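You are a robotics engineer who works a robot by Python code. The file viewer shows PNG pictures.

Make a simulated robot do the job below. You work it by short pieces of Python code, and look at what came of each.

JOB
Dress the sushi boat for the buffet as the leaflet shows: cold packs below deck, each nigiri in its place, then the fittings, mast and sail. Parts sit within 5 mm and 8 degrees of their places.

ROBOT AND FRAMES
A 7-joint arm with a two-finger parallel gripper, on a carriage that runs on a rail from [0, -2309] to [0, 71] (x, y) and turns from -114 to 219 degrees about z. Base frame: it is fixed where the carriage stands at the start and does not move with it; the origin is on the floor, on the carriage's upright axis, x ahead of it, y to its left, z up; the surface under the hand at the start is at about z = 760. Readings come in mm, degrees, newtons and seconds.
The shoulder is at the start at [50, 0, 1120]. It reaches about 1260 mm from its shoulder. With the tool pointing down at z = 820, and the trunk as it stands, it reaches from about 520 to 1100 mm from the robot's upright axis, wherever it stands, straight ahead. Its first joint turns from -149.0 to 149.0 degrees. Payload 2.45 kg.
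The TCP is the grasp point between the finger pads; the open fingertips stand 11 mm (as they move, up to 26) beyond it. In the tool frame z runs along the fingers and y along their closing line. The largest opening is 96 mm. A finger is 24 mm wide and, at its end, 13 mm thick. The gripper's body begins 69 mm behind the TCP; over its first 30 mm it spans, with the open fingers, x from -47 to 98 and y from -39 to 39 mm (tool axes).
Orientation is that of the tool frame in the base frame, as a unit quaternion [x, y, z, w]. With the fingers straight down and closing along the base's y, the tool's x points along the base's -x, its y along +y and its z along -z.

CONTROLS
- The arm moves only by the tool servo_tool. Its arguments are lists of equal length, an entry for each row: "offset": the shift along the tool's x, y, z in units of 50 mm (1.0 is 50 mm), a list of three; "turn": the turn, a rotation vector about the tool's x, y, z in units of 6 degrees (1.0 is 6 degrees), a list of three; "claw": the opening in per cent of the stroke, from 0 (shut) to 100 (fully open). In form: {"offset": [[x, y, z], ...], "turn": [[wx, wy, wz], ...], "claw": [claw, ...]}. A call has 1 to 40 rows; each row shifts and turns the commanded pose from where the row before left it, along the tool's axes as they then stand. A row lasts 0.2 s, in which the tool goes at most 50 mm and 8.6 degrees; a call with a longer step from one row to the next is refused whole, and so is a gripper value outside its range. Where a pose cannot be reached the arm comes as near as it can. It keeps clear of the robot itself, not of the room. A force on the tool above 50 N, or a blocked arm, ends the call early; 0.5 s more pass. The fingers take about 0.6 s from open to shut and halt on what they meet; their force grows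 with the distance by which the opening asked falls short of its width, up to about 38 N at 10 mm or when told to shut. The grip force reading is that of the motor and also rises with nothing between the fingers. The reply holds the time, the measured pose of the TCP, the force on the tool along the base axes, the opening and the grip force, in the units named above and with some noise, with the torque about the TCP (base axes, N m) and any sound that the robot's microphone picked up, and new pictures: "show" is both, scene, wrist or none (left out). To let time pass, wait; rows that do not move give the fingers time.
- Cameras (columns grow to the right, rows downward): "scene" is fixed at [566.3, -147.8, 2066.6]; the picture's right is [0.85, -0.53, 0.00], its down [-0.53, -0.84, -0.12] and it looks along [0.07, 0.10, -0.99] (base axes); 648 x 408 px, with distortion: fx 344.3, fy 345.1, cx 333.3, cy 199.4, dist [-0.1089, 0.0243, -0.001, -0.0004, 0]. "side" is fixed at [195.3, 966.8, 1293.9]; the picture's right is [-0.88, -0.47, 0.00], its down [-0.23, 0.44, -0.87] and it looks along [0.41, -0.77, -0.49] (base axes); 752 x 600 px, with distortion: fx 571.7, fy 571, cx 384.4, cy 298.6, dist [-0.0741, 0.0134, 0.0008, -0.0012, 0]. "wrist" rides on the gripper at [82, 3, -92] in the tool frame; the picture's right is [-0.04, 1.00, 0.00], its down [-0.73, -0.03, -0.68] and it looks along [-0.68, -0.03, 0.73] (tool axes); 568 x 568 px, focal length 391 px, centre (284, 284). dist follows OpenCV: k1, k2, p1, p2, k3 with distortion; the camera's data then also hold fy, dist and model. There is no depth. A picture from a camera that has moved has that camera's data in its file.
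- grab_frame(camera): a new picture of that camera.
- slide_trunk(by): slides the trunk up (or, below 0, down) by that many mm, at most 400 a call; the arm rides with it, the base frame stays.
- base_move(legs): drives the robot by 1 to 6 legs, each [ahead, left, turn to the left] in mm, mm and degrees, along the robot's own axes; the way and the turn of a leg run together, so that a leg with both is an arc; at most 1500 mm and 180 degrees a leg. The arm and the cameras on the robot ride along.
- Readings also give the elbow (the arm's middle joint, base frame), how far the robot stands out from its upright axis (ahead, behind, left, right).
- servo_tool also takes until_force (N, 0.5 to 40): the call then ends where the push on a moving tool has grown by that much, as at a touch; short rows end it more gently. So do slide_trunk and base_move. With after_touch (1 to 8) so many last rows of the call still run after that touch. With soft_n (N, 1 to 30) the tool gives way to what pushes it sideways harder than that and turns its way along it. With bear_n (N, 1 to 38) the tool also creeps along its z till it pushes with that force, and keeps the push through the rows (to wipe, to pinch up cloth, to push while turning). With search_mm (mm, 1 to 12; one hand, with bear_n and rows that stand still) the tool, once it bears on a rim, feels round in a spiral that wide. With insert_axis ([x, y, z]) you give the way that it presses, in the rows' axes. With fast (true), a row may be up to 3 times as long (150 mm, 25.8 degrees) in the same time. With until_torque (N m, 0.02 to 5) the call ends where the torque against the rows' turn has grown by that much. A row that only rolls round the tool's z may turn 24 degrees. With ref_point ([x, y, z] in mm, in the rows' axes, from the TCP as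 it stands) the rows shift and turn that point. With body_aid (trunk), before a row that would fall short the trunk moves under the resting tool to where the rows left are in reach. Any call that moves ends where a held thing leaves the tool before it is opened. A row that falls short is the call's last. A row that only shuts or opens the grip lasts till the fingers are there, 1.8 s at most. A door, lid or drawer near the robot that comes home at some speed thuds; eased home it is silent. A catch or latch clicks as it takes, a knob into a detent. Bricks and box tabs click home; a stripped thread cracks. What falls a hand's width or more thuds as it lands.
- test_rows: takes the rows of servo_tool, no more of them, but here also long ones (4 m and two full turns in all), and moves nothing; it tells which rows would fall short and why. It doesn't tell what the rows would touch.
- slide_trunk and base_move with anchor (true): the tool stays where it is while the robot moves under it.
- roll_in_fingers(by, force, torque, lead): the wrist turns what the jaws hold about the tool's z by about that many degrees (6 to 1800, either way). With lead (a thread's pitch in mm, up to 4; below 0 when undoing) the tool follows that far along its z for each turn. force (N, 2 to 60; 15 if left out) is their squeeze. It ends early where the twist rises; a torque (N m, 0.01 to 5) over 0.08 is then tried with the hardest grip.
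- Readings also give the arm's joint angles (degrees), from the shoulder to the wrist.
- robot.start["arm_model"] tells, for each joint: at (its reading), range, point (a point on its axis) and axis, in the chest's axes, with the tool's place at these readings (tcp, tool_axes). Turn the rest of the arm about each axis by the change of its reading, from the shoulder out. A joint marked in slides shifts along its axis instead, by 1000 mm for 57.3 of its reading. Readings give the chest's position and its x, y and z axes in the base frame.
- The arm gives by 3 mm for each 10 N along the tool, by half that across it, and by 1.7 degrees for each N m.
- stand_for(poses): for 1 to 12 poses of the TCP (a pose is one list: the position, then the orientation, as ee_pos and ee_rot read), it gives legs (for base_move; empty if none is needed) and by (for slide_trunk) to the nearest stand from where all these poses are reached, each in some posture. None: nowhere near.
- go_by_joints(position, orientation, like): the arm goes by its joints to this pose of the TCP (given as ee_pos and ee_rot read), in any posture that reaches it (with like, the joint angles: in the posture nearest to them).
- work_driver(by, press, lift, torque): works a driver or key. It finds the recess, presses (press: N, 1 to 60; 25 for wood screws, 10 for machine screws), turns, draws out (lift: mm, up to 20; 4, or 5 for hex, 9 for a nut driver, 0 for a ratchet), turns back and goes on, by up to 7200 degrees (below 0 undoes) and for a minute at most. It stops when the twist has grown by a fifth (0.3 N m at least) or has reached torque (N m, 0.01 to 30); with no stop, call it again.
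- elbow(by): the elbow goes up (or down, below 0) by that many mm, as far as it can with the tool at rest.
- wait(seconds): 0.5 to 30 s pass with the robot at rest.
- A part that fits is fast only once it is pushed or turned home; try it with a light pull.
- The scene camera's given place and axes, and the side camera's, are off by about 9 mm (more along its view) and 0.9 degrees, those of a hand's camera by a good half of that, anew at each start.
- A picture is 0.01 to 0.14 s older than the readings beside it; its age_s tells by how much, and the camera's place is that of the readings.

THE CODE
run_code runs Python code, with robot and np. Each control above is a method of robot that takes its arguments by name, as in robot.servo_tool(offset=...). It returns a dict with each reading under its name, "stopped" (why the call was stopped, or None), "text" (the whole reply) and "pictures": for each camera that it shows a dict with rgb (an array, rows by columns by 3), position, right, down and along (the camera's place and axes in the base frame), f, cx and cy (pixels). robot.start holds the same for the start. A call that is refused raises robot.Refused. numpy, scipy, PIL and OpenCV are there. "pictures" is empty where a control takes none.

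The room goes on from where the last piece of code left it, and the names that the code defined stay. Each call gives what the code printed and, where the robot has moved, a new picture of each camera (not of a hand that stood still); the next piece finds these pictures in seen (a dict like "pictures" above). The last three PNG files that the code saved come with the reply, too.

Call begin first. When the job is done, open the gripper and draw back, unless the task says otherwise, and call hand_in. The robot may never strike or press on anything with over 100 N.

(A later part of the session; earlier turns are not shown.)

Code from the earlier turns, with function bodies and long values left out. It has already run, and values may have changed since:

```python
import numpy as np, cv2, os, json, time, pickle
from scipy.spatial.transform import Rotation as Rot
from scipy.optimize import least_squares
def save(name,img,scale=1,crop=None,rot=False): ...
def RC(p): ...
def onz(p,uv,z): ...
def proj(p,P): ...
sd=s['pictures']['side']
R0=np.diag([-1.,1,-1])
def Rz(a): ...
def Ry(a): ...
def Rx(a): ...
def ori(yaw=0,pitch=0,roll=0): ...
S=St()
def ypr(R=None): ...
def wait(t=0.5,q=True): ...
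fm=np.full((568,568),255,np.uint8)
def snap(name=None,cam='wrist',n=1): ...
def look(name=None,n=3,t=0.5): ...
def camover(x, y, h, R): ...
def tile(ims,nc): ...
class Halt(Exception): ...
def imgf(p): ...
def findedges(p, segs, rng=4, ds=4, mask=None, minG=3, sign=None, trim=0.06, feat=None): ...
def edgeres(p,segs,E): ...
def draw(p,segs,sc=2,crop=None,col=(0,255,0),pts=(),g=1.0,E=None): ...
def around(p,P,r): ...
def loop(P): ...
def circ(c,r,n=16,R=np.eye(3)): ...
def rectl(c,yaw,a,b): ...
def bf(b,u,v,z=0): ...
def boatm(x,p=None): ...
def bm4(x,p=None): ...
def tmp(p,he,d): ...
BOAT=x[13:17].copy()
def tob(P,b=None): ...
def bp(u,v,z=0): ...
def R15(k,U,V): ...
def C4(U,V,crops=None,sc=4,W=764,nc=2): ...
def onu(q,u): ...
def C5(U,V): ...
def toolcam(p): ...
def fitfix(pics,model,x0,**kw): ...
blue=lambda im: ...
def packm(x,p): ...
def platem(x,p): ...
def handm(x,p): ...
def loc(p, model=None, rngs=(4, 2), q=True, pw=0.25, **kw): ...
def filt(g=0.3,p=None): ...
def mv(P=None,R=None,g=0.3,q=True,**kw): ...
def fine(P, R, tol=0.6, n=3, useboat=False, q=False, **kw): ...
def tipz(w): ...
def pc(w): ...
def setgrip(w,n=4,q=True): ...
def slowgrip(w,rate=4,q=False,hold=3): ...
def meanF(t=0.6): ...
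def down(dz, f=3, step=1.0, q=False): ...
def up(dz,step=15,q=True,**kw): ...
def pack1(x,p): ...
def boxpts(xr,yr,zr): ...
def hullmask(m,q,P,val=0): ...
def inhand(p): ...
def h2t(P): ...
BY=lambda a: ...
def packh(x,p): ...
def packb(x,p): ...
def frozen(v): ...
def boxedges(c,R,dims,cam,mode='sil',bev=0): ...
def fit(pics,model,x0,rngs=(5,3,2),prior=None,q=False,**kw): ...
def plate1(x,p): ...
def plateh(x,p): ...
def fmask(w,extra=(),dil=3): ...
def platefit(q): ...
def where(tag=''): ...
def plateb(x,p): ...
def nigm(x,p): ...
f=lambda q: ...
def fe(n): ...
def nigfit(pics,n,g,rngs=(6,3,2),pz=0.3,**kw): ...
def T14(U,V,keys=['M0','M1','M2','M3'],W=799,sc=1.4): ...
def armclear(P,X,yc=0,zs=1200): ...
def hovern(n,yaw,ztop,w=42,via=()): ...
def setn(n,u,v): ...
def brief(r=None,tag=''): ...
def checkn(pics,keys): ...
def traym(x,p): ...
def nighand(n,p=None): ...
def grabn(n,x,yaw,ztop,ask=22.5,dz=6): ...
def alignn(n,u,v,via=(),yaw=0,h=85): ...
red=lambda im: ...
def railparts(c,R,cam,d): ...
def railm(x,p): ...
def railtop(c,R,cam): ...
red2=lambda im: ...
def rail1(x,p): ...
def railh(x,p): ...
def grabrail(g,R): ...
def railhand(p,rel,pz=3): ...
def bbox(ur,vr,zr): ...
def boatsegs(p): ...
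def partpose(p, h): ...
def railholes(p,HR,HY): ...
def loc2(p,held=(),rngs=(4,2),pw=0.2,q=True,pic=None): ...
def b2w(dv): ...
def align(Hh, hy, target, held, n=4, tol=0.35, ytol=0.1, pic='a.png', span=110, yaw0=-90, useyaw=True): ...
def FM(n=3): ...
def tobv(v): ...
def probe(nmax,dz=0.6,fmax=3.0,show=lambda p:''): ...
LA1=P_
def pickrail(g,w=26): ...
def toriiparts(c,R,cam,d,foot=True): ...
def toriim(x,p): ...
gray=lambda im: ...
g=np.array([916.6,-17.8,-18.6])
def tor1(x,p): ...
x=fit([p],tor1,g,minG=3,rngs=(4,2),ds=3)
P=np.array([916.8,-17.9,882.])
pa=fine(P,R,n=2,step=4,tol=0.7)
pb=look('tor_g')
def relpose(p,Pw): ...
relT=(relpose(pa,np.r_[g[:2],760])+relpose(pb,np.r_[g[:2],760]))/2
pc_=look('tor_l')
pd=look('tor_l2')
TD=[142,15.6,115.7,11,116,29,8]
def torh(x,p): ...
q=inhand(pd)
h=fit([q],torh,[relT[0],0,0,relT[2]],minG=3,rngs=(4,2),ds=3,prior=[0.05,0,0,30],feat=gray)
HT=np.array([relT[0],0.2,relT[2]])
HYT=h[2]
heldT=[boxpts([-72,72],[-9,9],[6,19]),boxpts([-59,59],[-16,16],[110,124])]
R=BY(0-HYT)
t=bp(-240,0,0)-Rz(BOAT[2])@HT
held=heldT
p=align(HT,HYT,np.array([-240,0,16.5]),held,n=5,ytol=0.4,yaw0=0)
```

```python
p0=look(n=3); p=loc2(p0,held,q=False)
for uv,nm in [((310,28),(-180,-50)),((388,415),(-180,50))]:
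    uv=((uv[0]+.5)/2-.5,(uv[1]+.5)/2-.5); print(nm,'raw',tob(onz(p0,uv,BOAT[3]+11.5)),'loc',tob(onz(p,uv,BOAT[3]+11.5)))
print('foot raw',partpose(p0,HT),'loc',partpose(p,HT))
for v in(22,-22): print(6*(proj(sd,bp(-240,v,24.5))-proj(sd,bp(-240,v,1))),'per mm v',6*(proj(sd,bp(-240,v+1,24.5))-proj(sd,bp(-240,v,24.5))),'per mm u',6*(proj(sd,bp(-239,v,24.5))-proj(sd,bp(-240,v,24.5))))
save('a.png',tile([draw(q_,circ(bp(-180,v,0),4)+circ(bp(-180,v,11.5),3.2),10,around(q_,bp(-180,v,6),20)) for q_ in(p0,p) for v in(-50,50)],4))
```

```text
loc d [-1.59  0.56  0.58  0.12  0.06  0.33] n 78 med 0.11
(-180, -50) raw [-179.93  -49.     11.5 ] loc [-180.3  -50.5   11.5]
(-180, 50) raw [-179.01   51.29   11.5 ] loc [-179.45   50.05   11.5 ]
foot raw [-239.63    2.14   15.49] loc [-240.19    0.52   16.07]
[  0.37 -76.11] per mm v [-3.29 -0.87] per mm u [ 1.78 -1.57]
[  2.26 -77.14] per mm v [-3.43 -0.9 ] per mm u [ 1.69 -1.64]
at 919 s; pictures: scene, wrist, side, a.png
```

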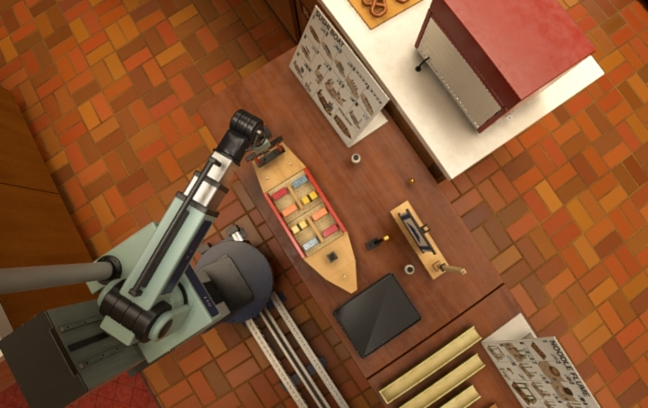

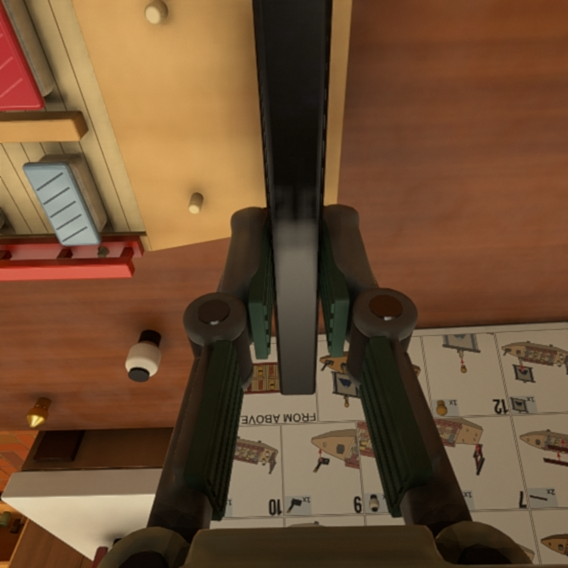

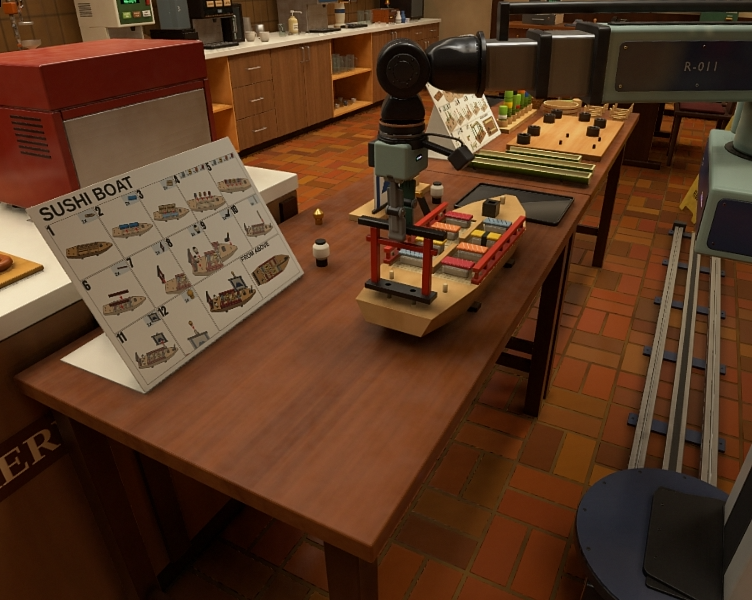

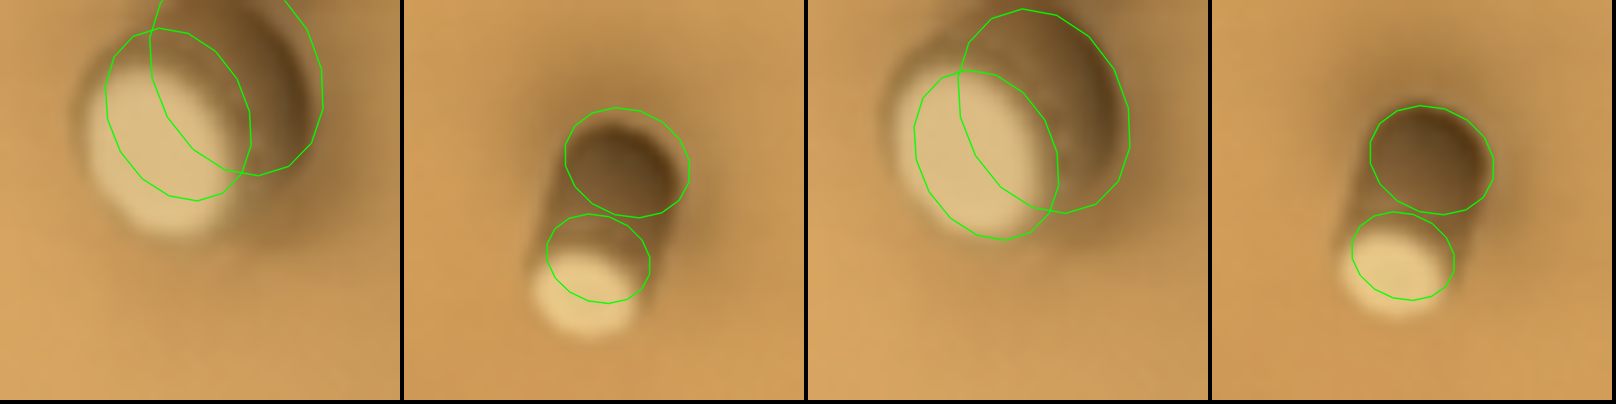

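```python
ps=snap(cam='side',n=12)
# calibrate the side camera locally on the boat
def camfit(ps,sg,rngs=(8,4,2),mask=False,prior=0.02):
    def mk(d):
        q=dict(ps); Rc=RC(ps)@Rot.from_rotvec(np.radians(d[3:])).as_matrix(); q['right'],q['down'],q['along']=Rc; q['position']=ps['position']+d[:3]; return q
    d=np.array(getattr(S,'sided',np.zeros(6)))
    for rng in rngs:
        E=findedges(mk(d),sg,rng,minG=5,ds=4,mask=mask)
        so=least_squares(lambda d:np.r_[edgeres(mk(d),sg,E),d*[.1,.1,.1,1,1,1]],d,loss='soft_l1',f_scale=0.3); d=so.x
    print(d,len(E),np.median(np.abs(so.fun))); return mk(d),d
sd0=dict(sd)
obs_=[(bp(-270,68),(357,298.5)),(bp(-270,-68),(431.5,319.5)),(bp(330,12),(505,195))]
print([proj(sd,a)-b for a,b in obs_])
S.sided=np.zeros(6)
def mk0(d):
    q=dict(sd); Rc=RC(sd)@Rot.from_rotvec(np.radians(d)).as_matrix(); q['right'],q['down'],q['along']=Rc; return q
S.sided[3:]=least_squares(lambda d:np.r_[np.ravel([proj(mk0(d),a)-b for a,b in obs_]),d*.5],np.zeros(3)).x
sg=[s_[:2] for s_ in bm4(BOAT)]
sdc,S.sided=camfit(sd,sg,rngs=(3,2,1.5))
ps.update({k:sdc[k] for k in('position','right','down','along')})
c=bp(*partpose(p,HT)); segs=circ(c+b2w([0,22,8]),4.7)+circ(c+b2w([0,-22,8]),4.7)+toriiparts(c,Rz(BOAT[2]),ps['position'],TD)+circ(bp(-240,22),4)+circ(bp(-240,-22),4)+circ(bp(-180,-50),4)+sg
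save('a.png',tile([draw(ps,segs,14,(352,268,452,322),g=.6),draw(ps,[],14,(352,268,452,322),g=.6)],1))
```

```text
[array([-1.56,  6.28]), array([0.49, 6.96]), array([1.32, 5.08])]
[-3.06  1.87 -6.79 -0.34  0.19  0.12] 399 0.05357667132970764
at 919 s; pictures: a.png
```

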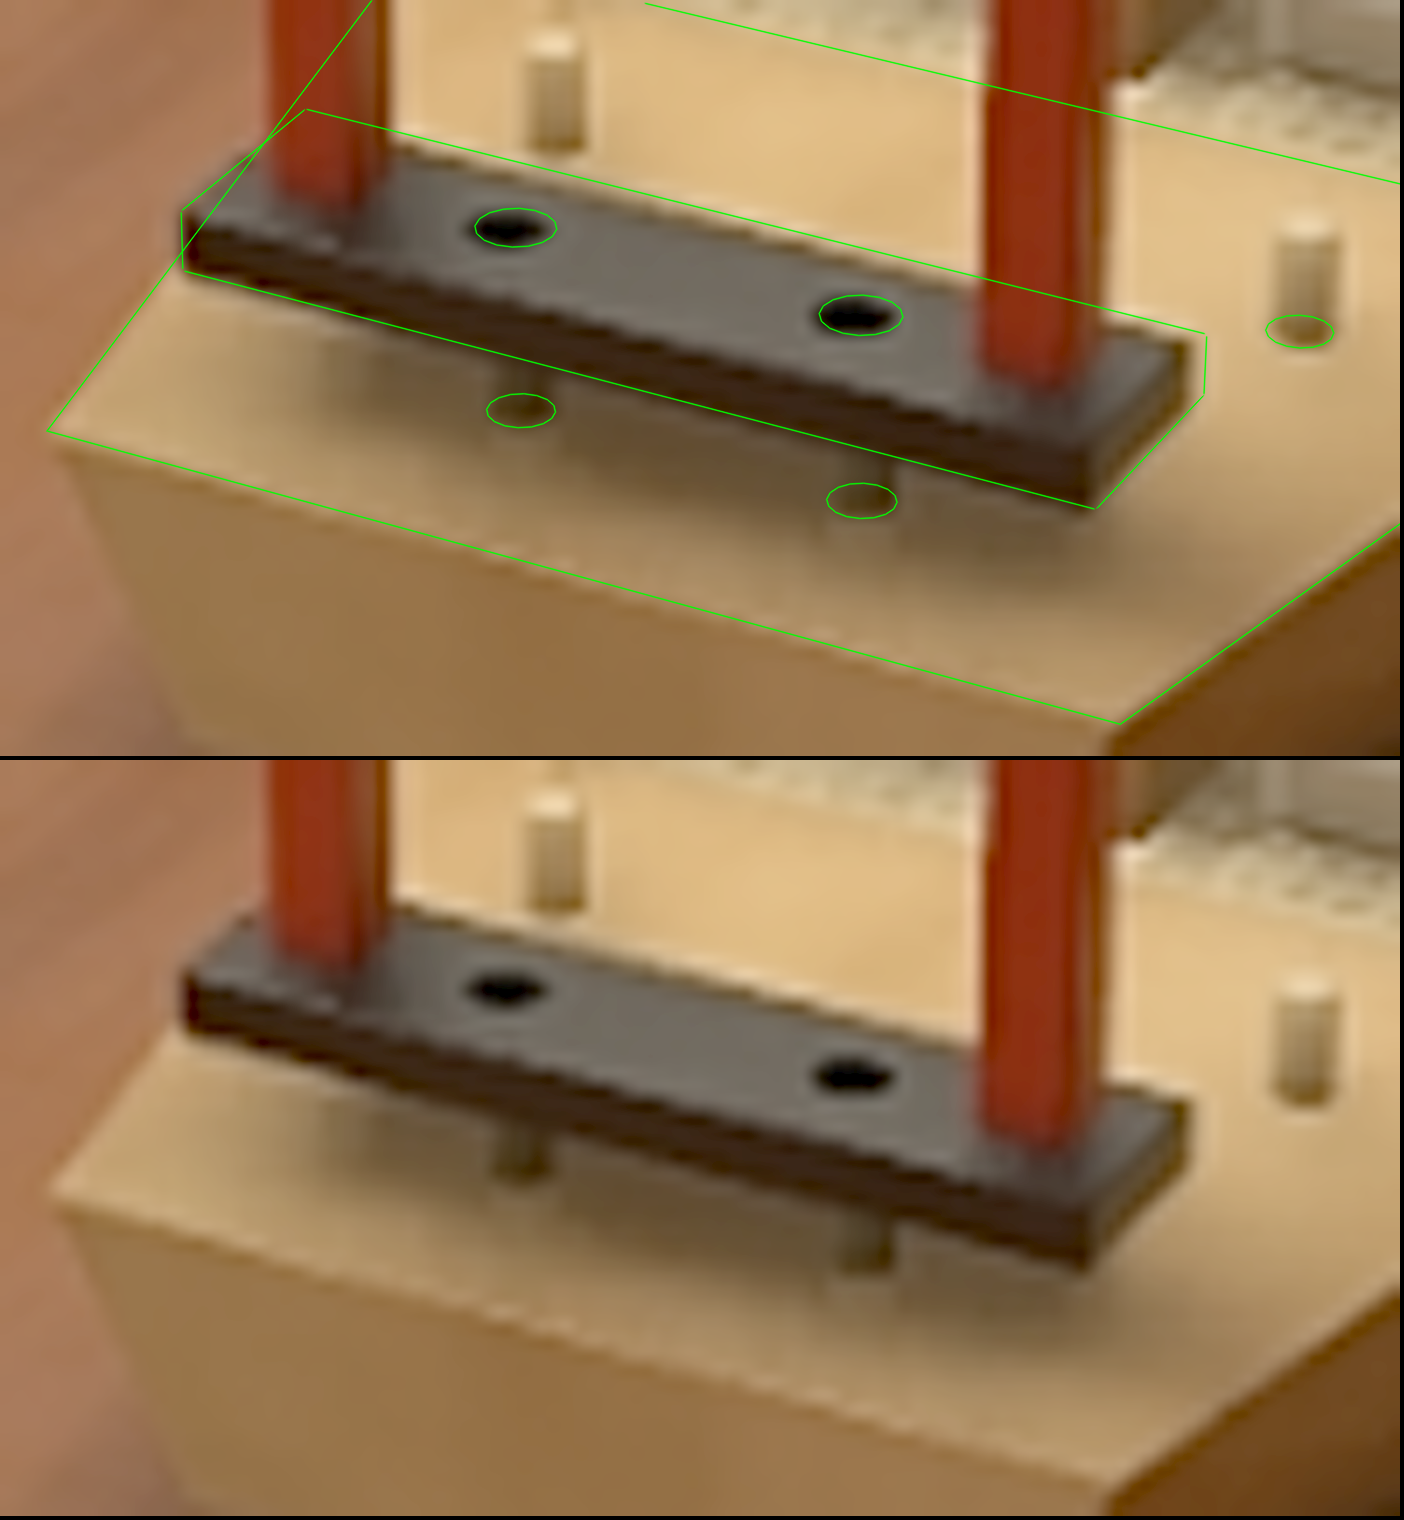

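```python
HT=HT+[0.7,0.6,0]
p=align(HT,HYT,np.array([-240,0,16.]),held,n=5,ytol=0.6,yaw0=0,tol=0.4)
F0,M0=FM(); print(F0,M0)
p,hit=probe(13,show=lambda p:partpose(p,HT))
save('b.png',snap(cam='side',n=5)['rgb'],12,(352,268,452,322))
```

```text
err [-0.77  1.17  0.13] yaw 0.14 tilt [ 0.1  -0.18] d [-1.63  0.54  0.64] 78
 err [-0.49  0.13 -0.46] yaw 0.12 tilt [ 0.11 -0.08] d [-0.89  0.69  0.61] 75
 err [-0.39 -0.08  0.9 ] yaw 0.12 tilt [ 0.07 -0.04] d [-1.16 -0.95  1.31] 77
[ 0.    0.12 -0.39] [-0.    0.01  0.01]
0 F(u,v,z) [ 0.16 -0.11  0.  ] M [ 0.023  0.003 -0.025] [-240.54    0.38   14.94]
1 F(u,v,z) [0.08 0.01 0.14] M [ 0.003 -0.032 -0.015] [-240.41   -0.15   15.77]
2 F(u,v,z) [ 0.27 -0.1  -0.12] M [ 0.008 -0.012 -0.005] [-240.45   -0.05   14.43]
3 F(u,v,z) [ 0.25 -0.04  0.01] M [-0.002  0.003 -0.   ] [-240.42   -0.15   14.6 ]
4 F(u,v,z) [ 0.42  0.07 -0.39] M [ 0.013 -0.002 -0.015] [-240.46   -0.08   13.35]
5 F(u,v,z) [ 0.1   0.1  -0.12] M [ 0.018  0.013 -0.02 ] [-240.43   -0.15   13.48]
6 F(u,v,z) [ 0.31 -0.69 -0.37] M [ 0.013  0.018 -0.005] [-240.1     0.41   11.99]
7 F(u,v,z) [-0.09  0.09  0.21] M [0.003 0.023 0.01 ] [-240.2     0.79   10.22]
8 F(u,v,z) [ 0.18 -0.17 -0.1 ] M [ 0.013  0.023 -0.01 ] [-240.2     0.75   10.3 ]
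9 F(u,v,z) [-0.09  0.05  0.03] M [ 0.018 -0.012  0.01 ] [-239.66   -0.76   10.23]
10 F(u,v,z) [ 0.42  0.   -0.09] M [ 0.003 -0.007  0.005] [-240.29   -0.14    9.47]
11 F(u,v,z) [ 0.1   0.09 -0.23] M [-0.012  0.008 -0.005] [-240.3     0.08    8.24]
12 F(u,v,z) [ 0.25 -0.15 -0.26] M [-0.007  0.003 -0.015] [-240.26   -0.09    8.54]
at 942 s; pictures: scene, wrist, side, a.png, b.png
```

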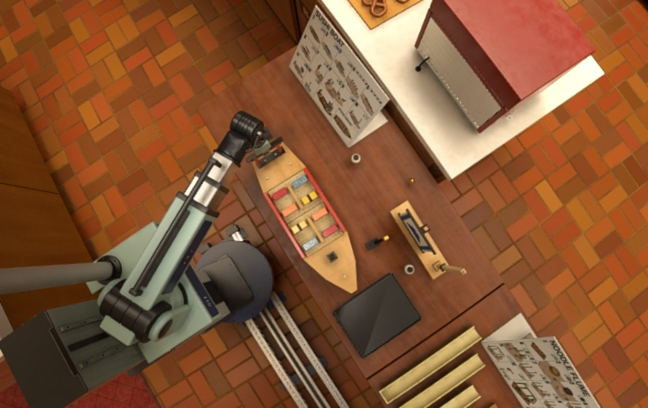

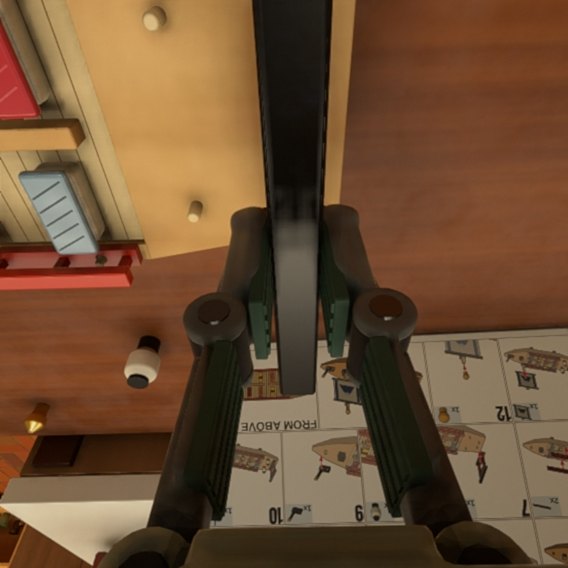

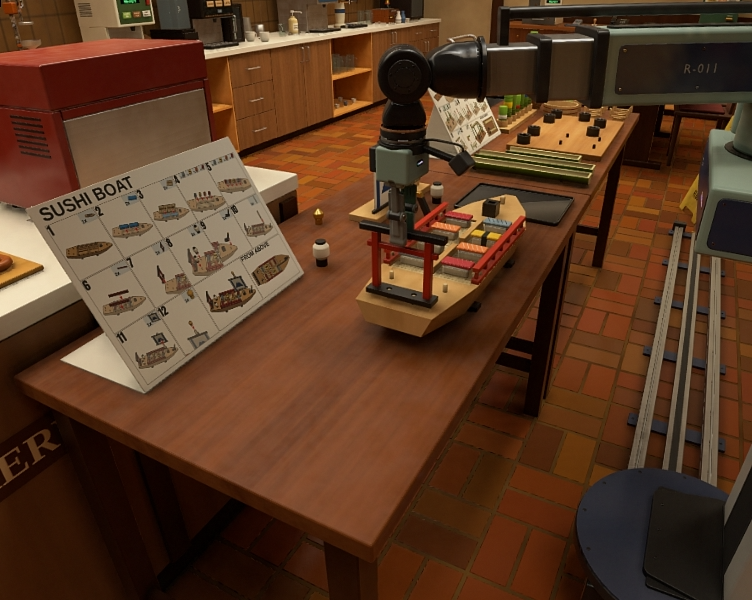

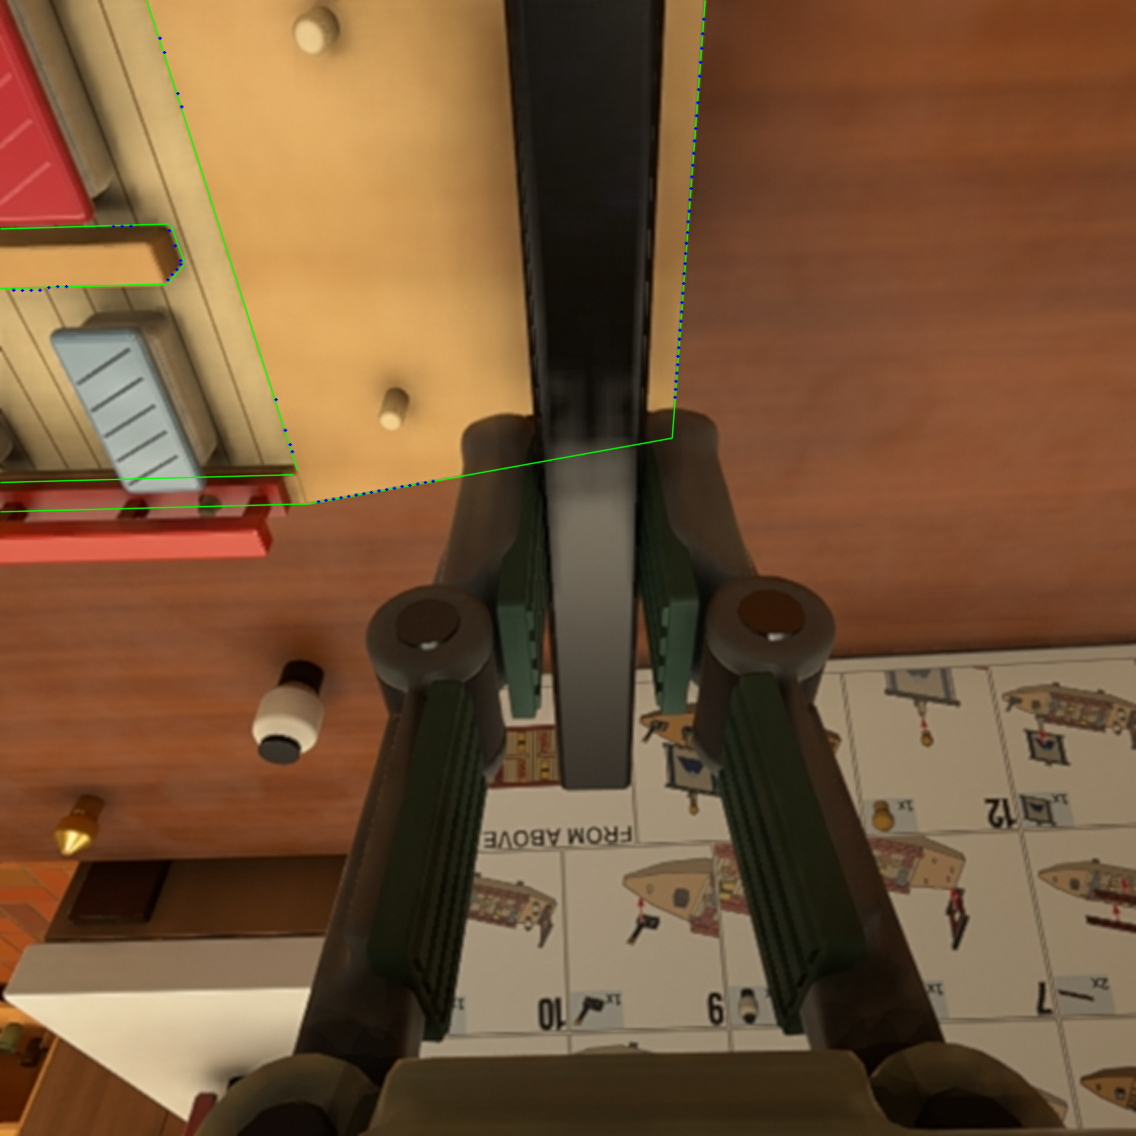

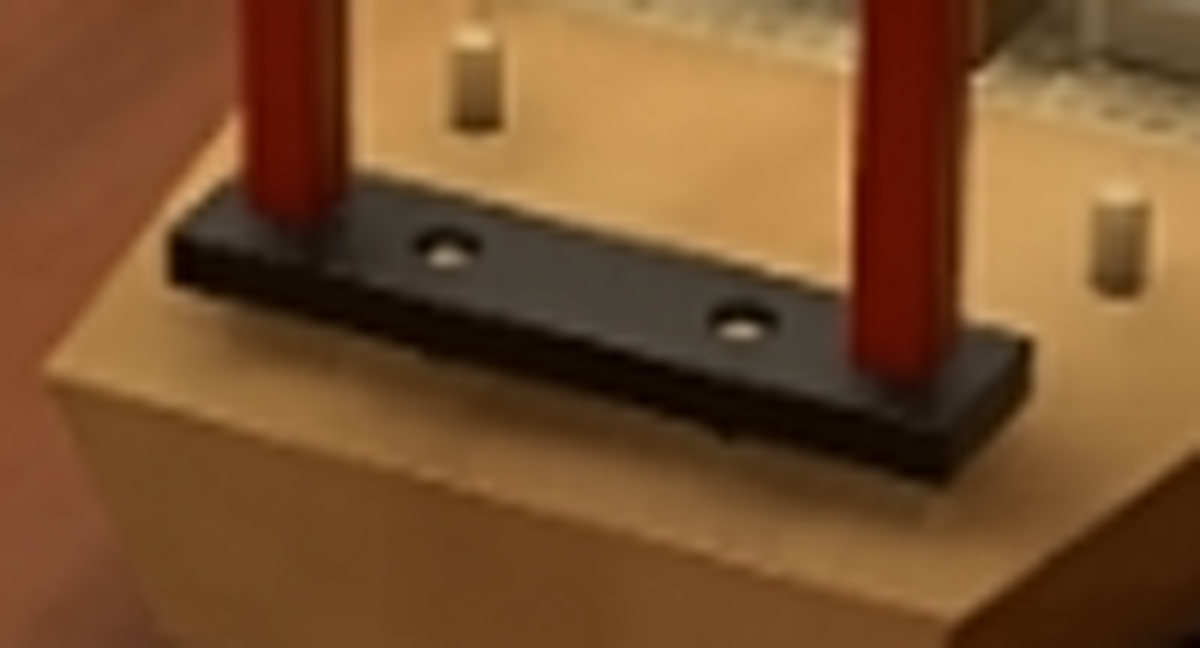

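```python
r=down(13,f=3,step=0.7); p=loc2(look(),held); print(partpose(p,HT),S.last['mean force'])
if partpose(p,HT)[2]>1.8: raise Halt('not seated')
slowgrip(30,rate=3,q=True); up(30,step=4); up(30)
save('b.png',snap(cam='side',n=3)['rgb'],6,(340,180,490,340))
S.occ+= [bbox([-249,-231],[-72,72],[103,117]),bbox([-255,-225],[-59,59],[0,9]),bbox([-246,-234],[-60,60],[80,96])]+[bbox([-248,-232],[v-8,v+8],[0,105]) for v in(-43,43)]
mv([640,150,1010],ori(0,0),claw=100)
L=[('A0',(700,86,940),ori(0,0)),('A1',(800,-25,950),ori(85,0))]
for n,c,R in L:
    P=camover(*c,R); print(n,P); mv(P,R); p=look(n); p['mask']=fm
save('a.png',tile([draw(S.pics[n],[],6,around(S.pics[n],LA1-[0,0,25],65),g=.6) for n in ['A0','A1','R1','R0']],2))
```

```text
t 945.2 pos [542.8, 253.0, 952.5] ypr [-0.69  0.11  0.  ] F [0.2, 0.1, -0.4] M [0.04, 0.04, 0.0] w 15.4 gf 37.5 stop stopped in row 14: the force on the tool changed by as much as was ask
[-239.84   -0.37    1.14] [0.26, 0.52, -0.2]
A0 [779.59  88.36 855.72]
A1 [804.58  54.49 865.72]
at 962 s; pictures: scene, wrist, side, b.png, a.png
```

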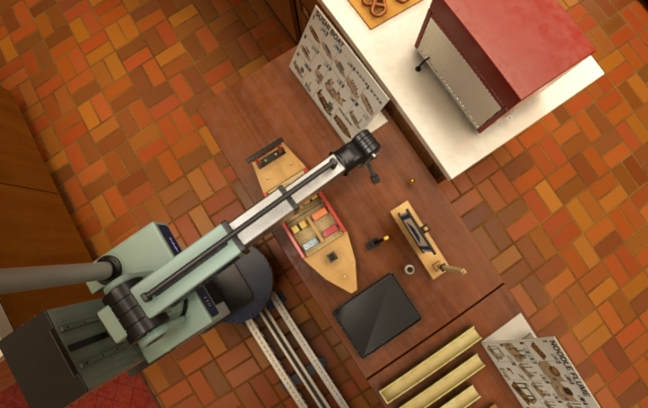

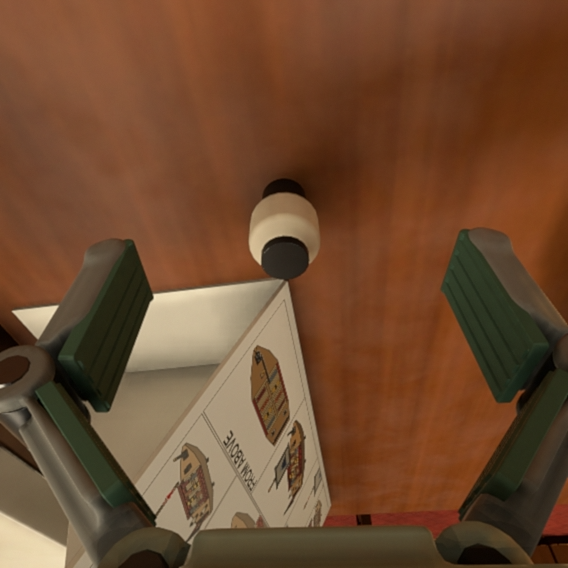

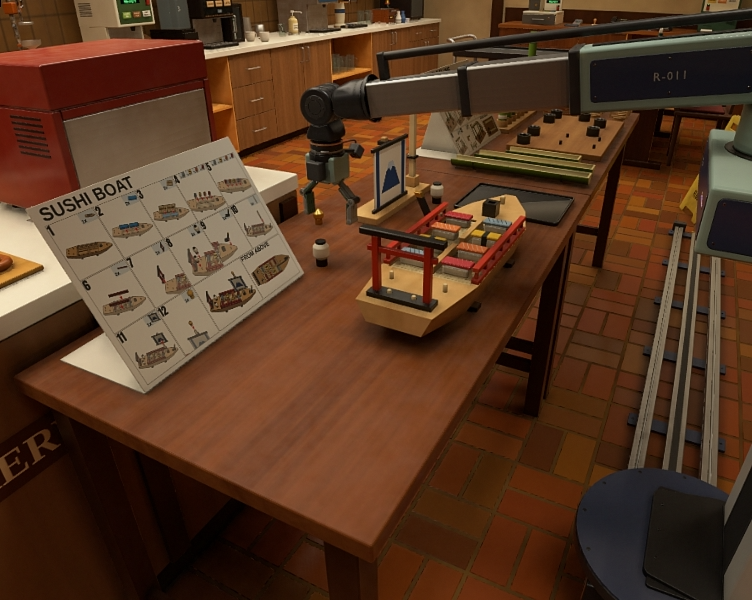

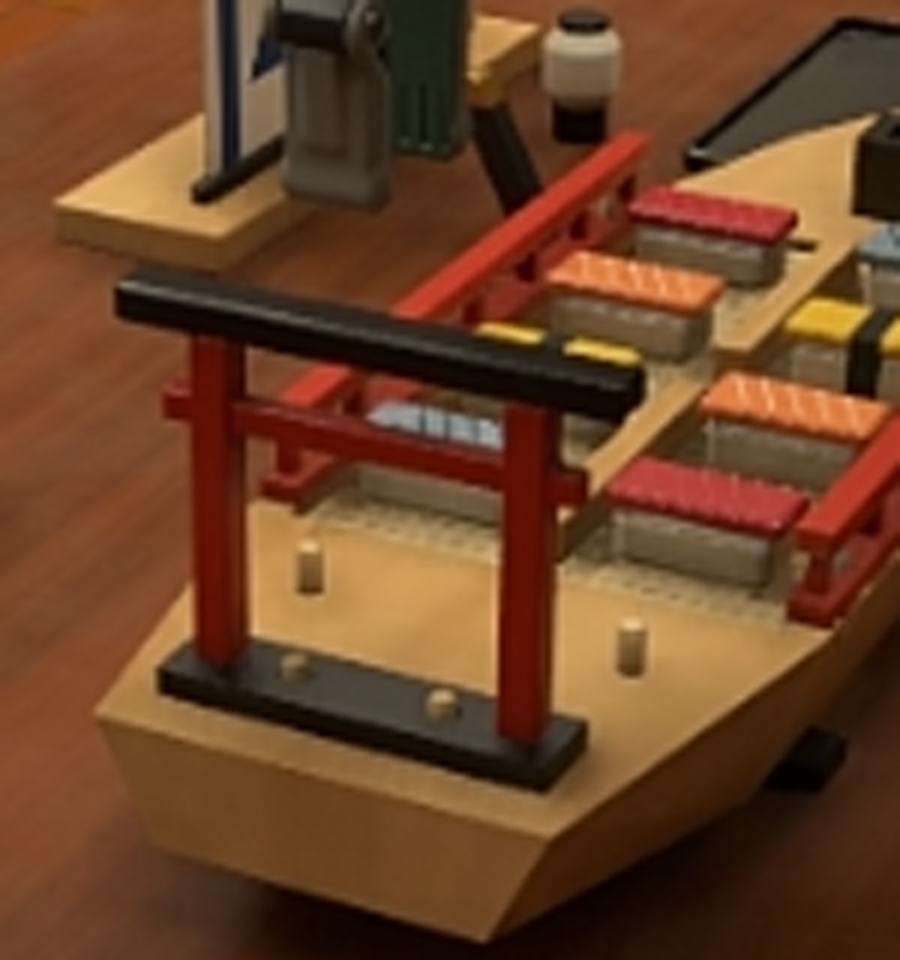

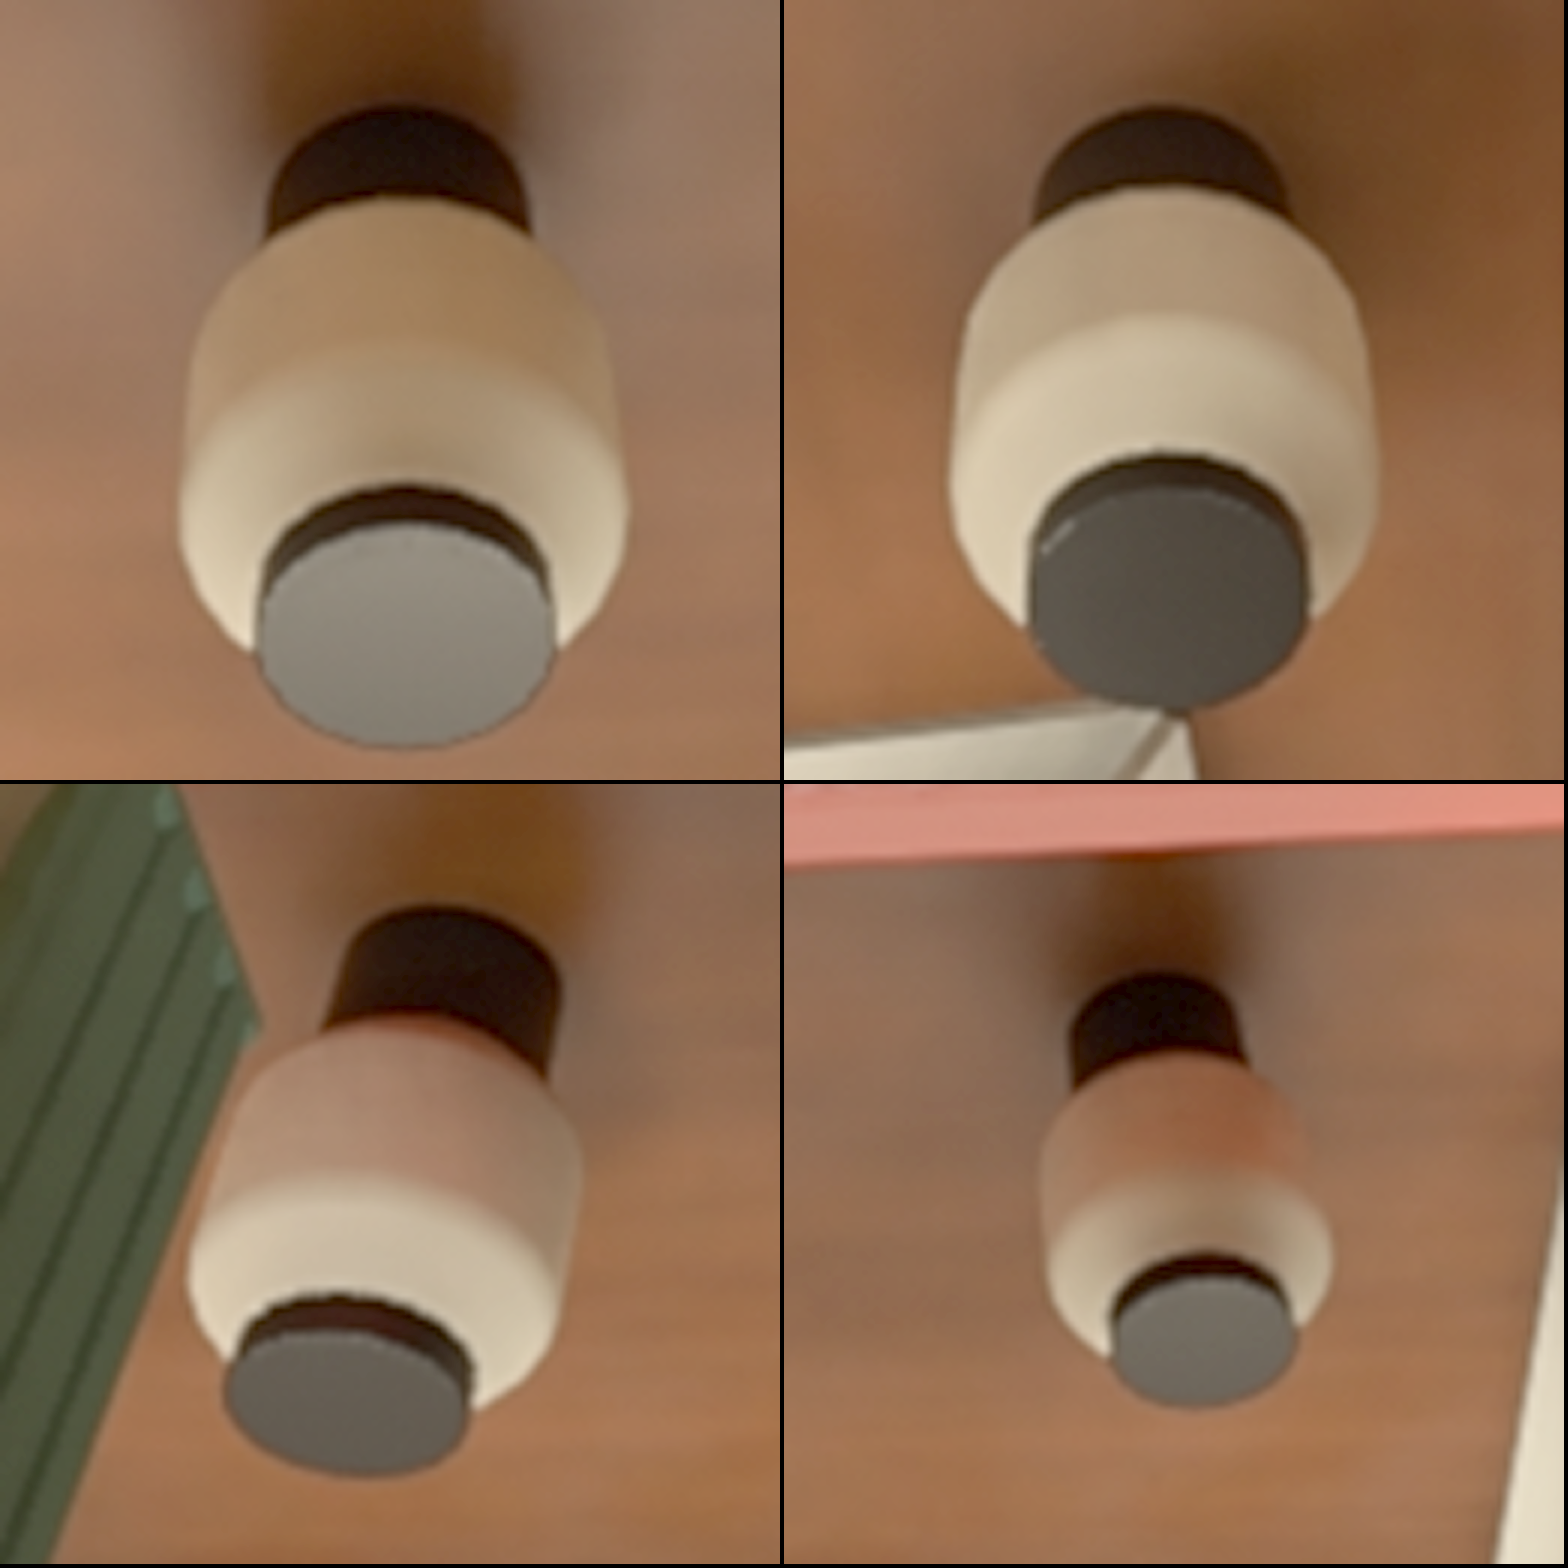

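```python
wait(0.5); brief(); print(S.cp,ypr(S.cR),S.claw)
def arc(c,r,cam,a0,a1,n,R=np.eye(3)):
    # arc of a level circle; angle 0 points at the camera
    w=R.T@(np.array(cam)-c); b=np.arctan2(w[1],w[0]); a=b+np.radians(np.linspace(a0,a1,n+1)); rr=r/np.cos(np.radians((a1-a0)/n)/2)**0.67
    P=c+np.c_[rr*np.cos(a),rr*np.sin(a),0*a]@R.T
    return [(P[i],P[i+1]) for i in range(n)]
def cylsides(c,r,z0,z1,cam,R=np.eye(3)):
    w=R.T@(np.array(cam)-c); b=np.arctan2(w[1],w[0]); da=np.arccos(r/np.hypot(w[0],w[1])); o=[]
    for s_ in(1,-1):
        e=np.array([r*np.cos(b+s_*da),r*np.sin(b+s_*da),0]); o.append((c+R@(e+[0,0,z0]),c+R@(e+[0,0,z1])))
    return o
def lantparts(c,R,cam,d,sides=True):
    rf,rb,zb0,zb1,rc,zc0,H=d; Z=lambda z:c+R@[0,0,z]
    sg=arc(Z(0),rf,cam,-70,70,8,R)+arc(Z(zc0),rc,cam,-70,70,8,R)+arc(Z(H),rc,cam,110,250,8,R)+arc(Z(zb0),rb,cam,-50,50,6,R)
    if sides: sg+=cylsides(c,rb,zb0+2,zb1-1,cam,R)
    return sg
def lantm(x,p): return lantparts(np.array([x[0],x[1],760.]),np.eye(3),p['position'],x[2:9])
AP=[S.pics[n] for n in ['A0','A1','R1','R0']]
xl=fit(AP,lantm,[809.8,85.8,10,16,23,41,10,48,52],rngs=(5,3,2),minG=3,ds=1.5,trim=0.2,prior=[0,0,0,0,0,3,0,0,0])
save('a.png',tile([draw(p,lantm(xl,p),6,around(p,LA1-[0,0,25],65),g=.6,E=E) for p,E in zip(AP,S.Es)],2))
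```

```text
 t 962.5 pos [804.1, 54.3, 865.1] ypr [84.89  0.15  0.17] F [-0.9, -0.2, 0.0] M [0.01, 0.03, -0.02] w 96.0 gf 0.0 stop 
    > mean force: [-0.18, 0.37, 0.35]
[804.46  54.26 865.51] [84.98  0.05  0.03] 100.0
fit [811.26  85.99  12.41  16.95  22.    41.    10.68  48.68  53.5 ] n [70, 86, 71, 79] med 0.33 rms 0.72
at 962 s; pictures: scene, wrist, side, a.png
```

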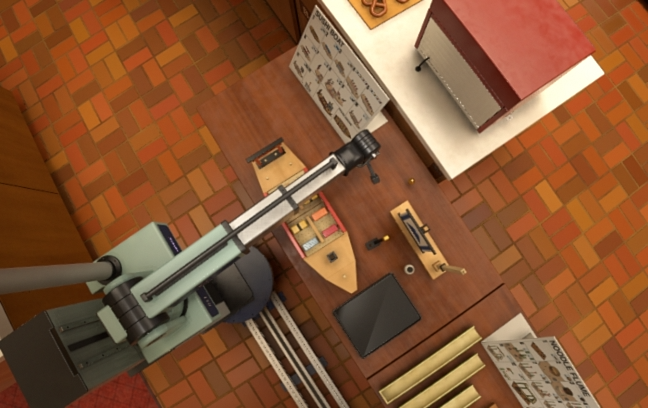

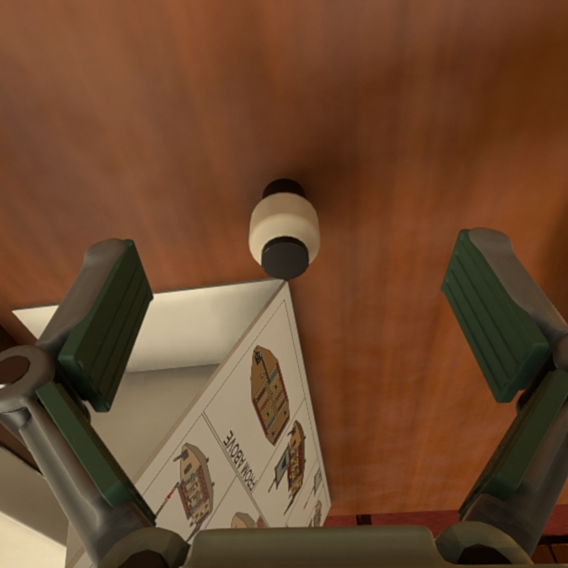

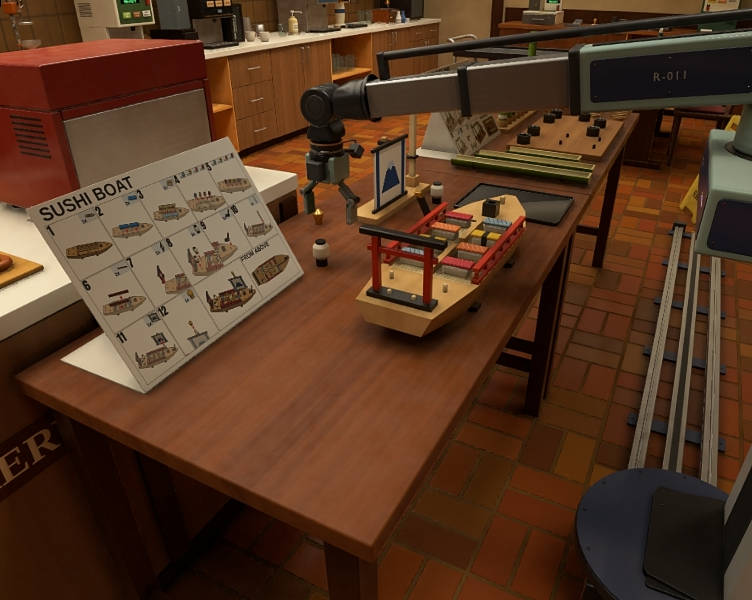

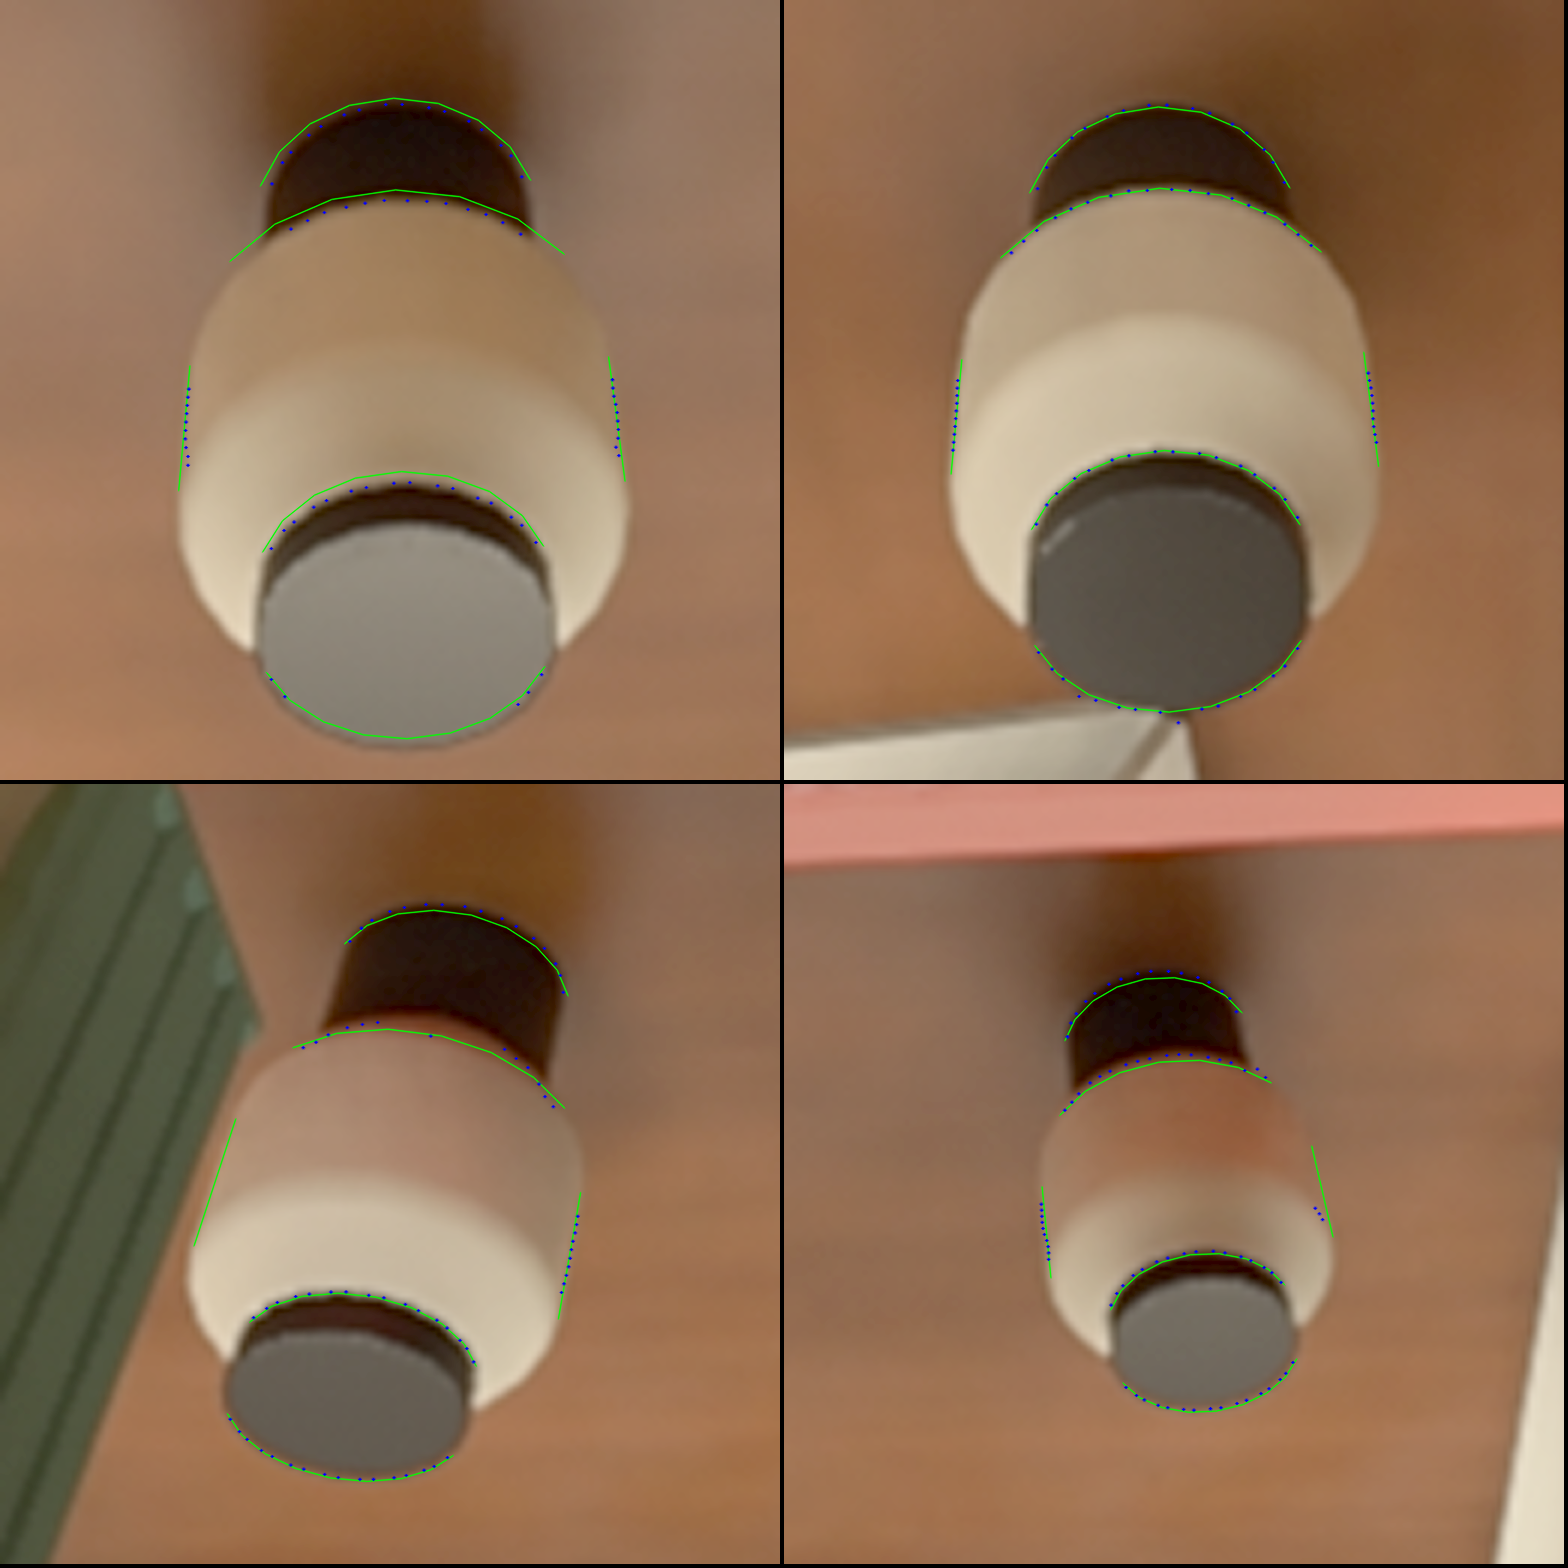

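```python
def lantm2(x,p):
    i=[k for k,q_ in enumerate(AP) if q_ is p][0]; return lantparts(np.array([x[7+2*i],x[8+2*i],760.]),np.eye(3),p['position'],x[:7])
x=fit(AP,lantm2,list(xl[2:9])+list(xl[:2])*4,rngs=(3,2),minG=3,ds=1.5,trim=0.2,prior=[0,0,0,3,0,0,0]+[1.5]*8); LD=x[:7]
def lant1(x,p): return lantparts(np.array([x[0],x[1],760.]),np.eye(3),p['position'],LD)
def lanth(x,p): return lantparts(np.array(x[:3]),Ry(x[3])@Rx(x[4]),p['position'],LD,sides=False)
def hoverl(g,yaw,w=48,via=()):
    R=ori(yaw,0); P=np.array([g[0],g[1],810.])
    mv(P+[0,0,75],R,claw=pc(w),via=via); p=fine(P+[0,0,42],R,n=2,step=12,tol=0.8); p['mask']=fmask(w,dil=1)
    x=fit([p],lant1,g[:2],minG=3,rngs=(6,3,2),ds=1.5,trim=0.2); save('a.png',draw(p,lant1(x,p),5,around(p,np.r_[x,785],80),g=.6)); return x,R
x,R=hoverl(xl[:2]+[0.4,0],0,via=[([790,60,900],ori(80,0))])
```

```text
fit [ 12.11  16.91  22.65  41.    10.79  49.58  54.22 811.68  86.06 811.17  85.52 810.05  86.42 810.03  85.62] n [85, 86, 75, 78] med 0.17 rms 0.42
fine err [-1.64  0.3  -0.15] [-0.11 -0.03 -0.09] tries 2
fit [809.96  85.88] n [78] med 0.36 rms 0.62
at 970 s; pictures: scene, wrist, side, a.png
```

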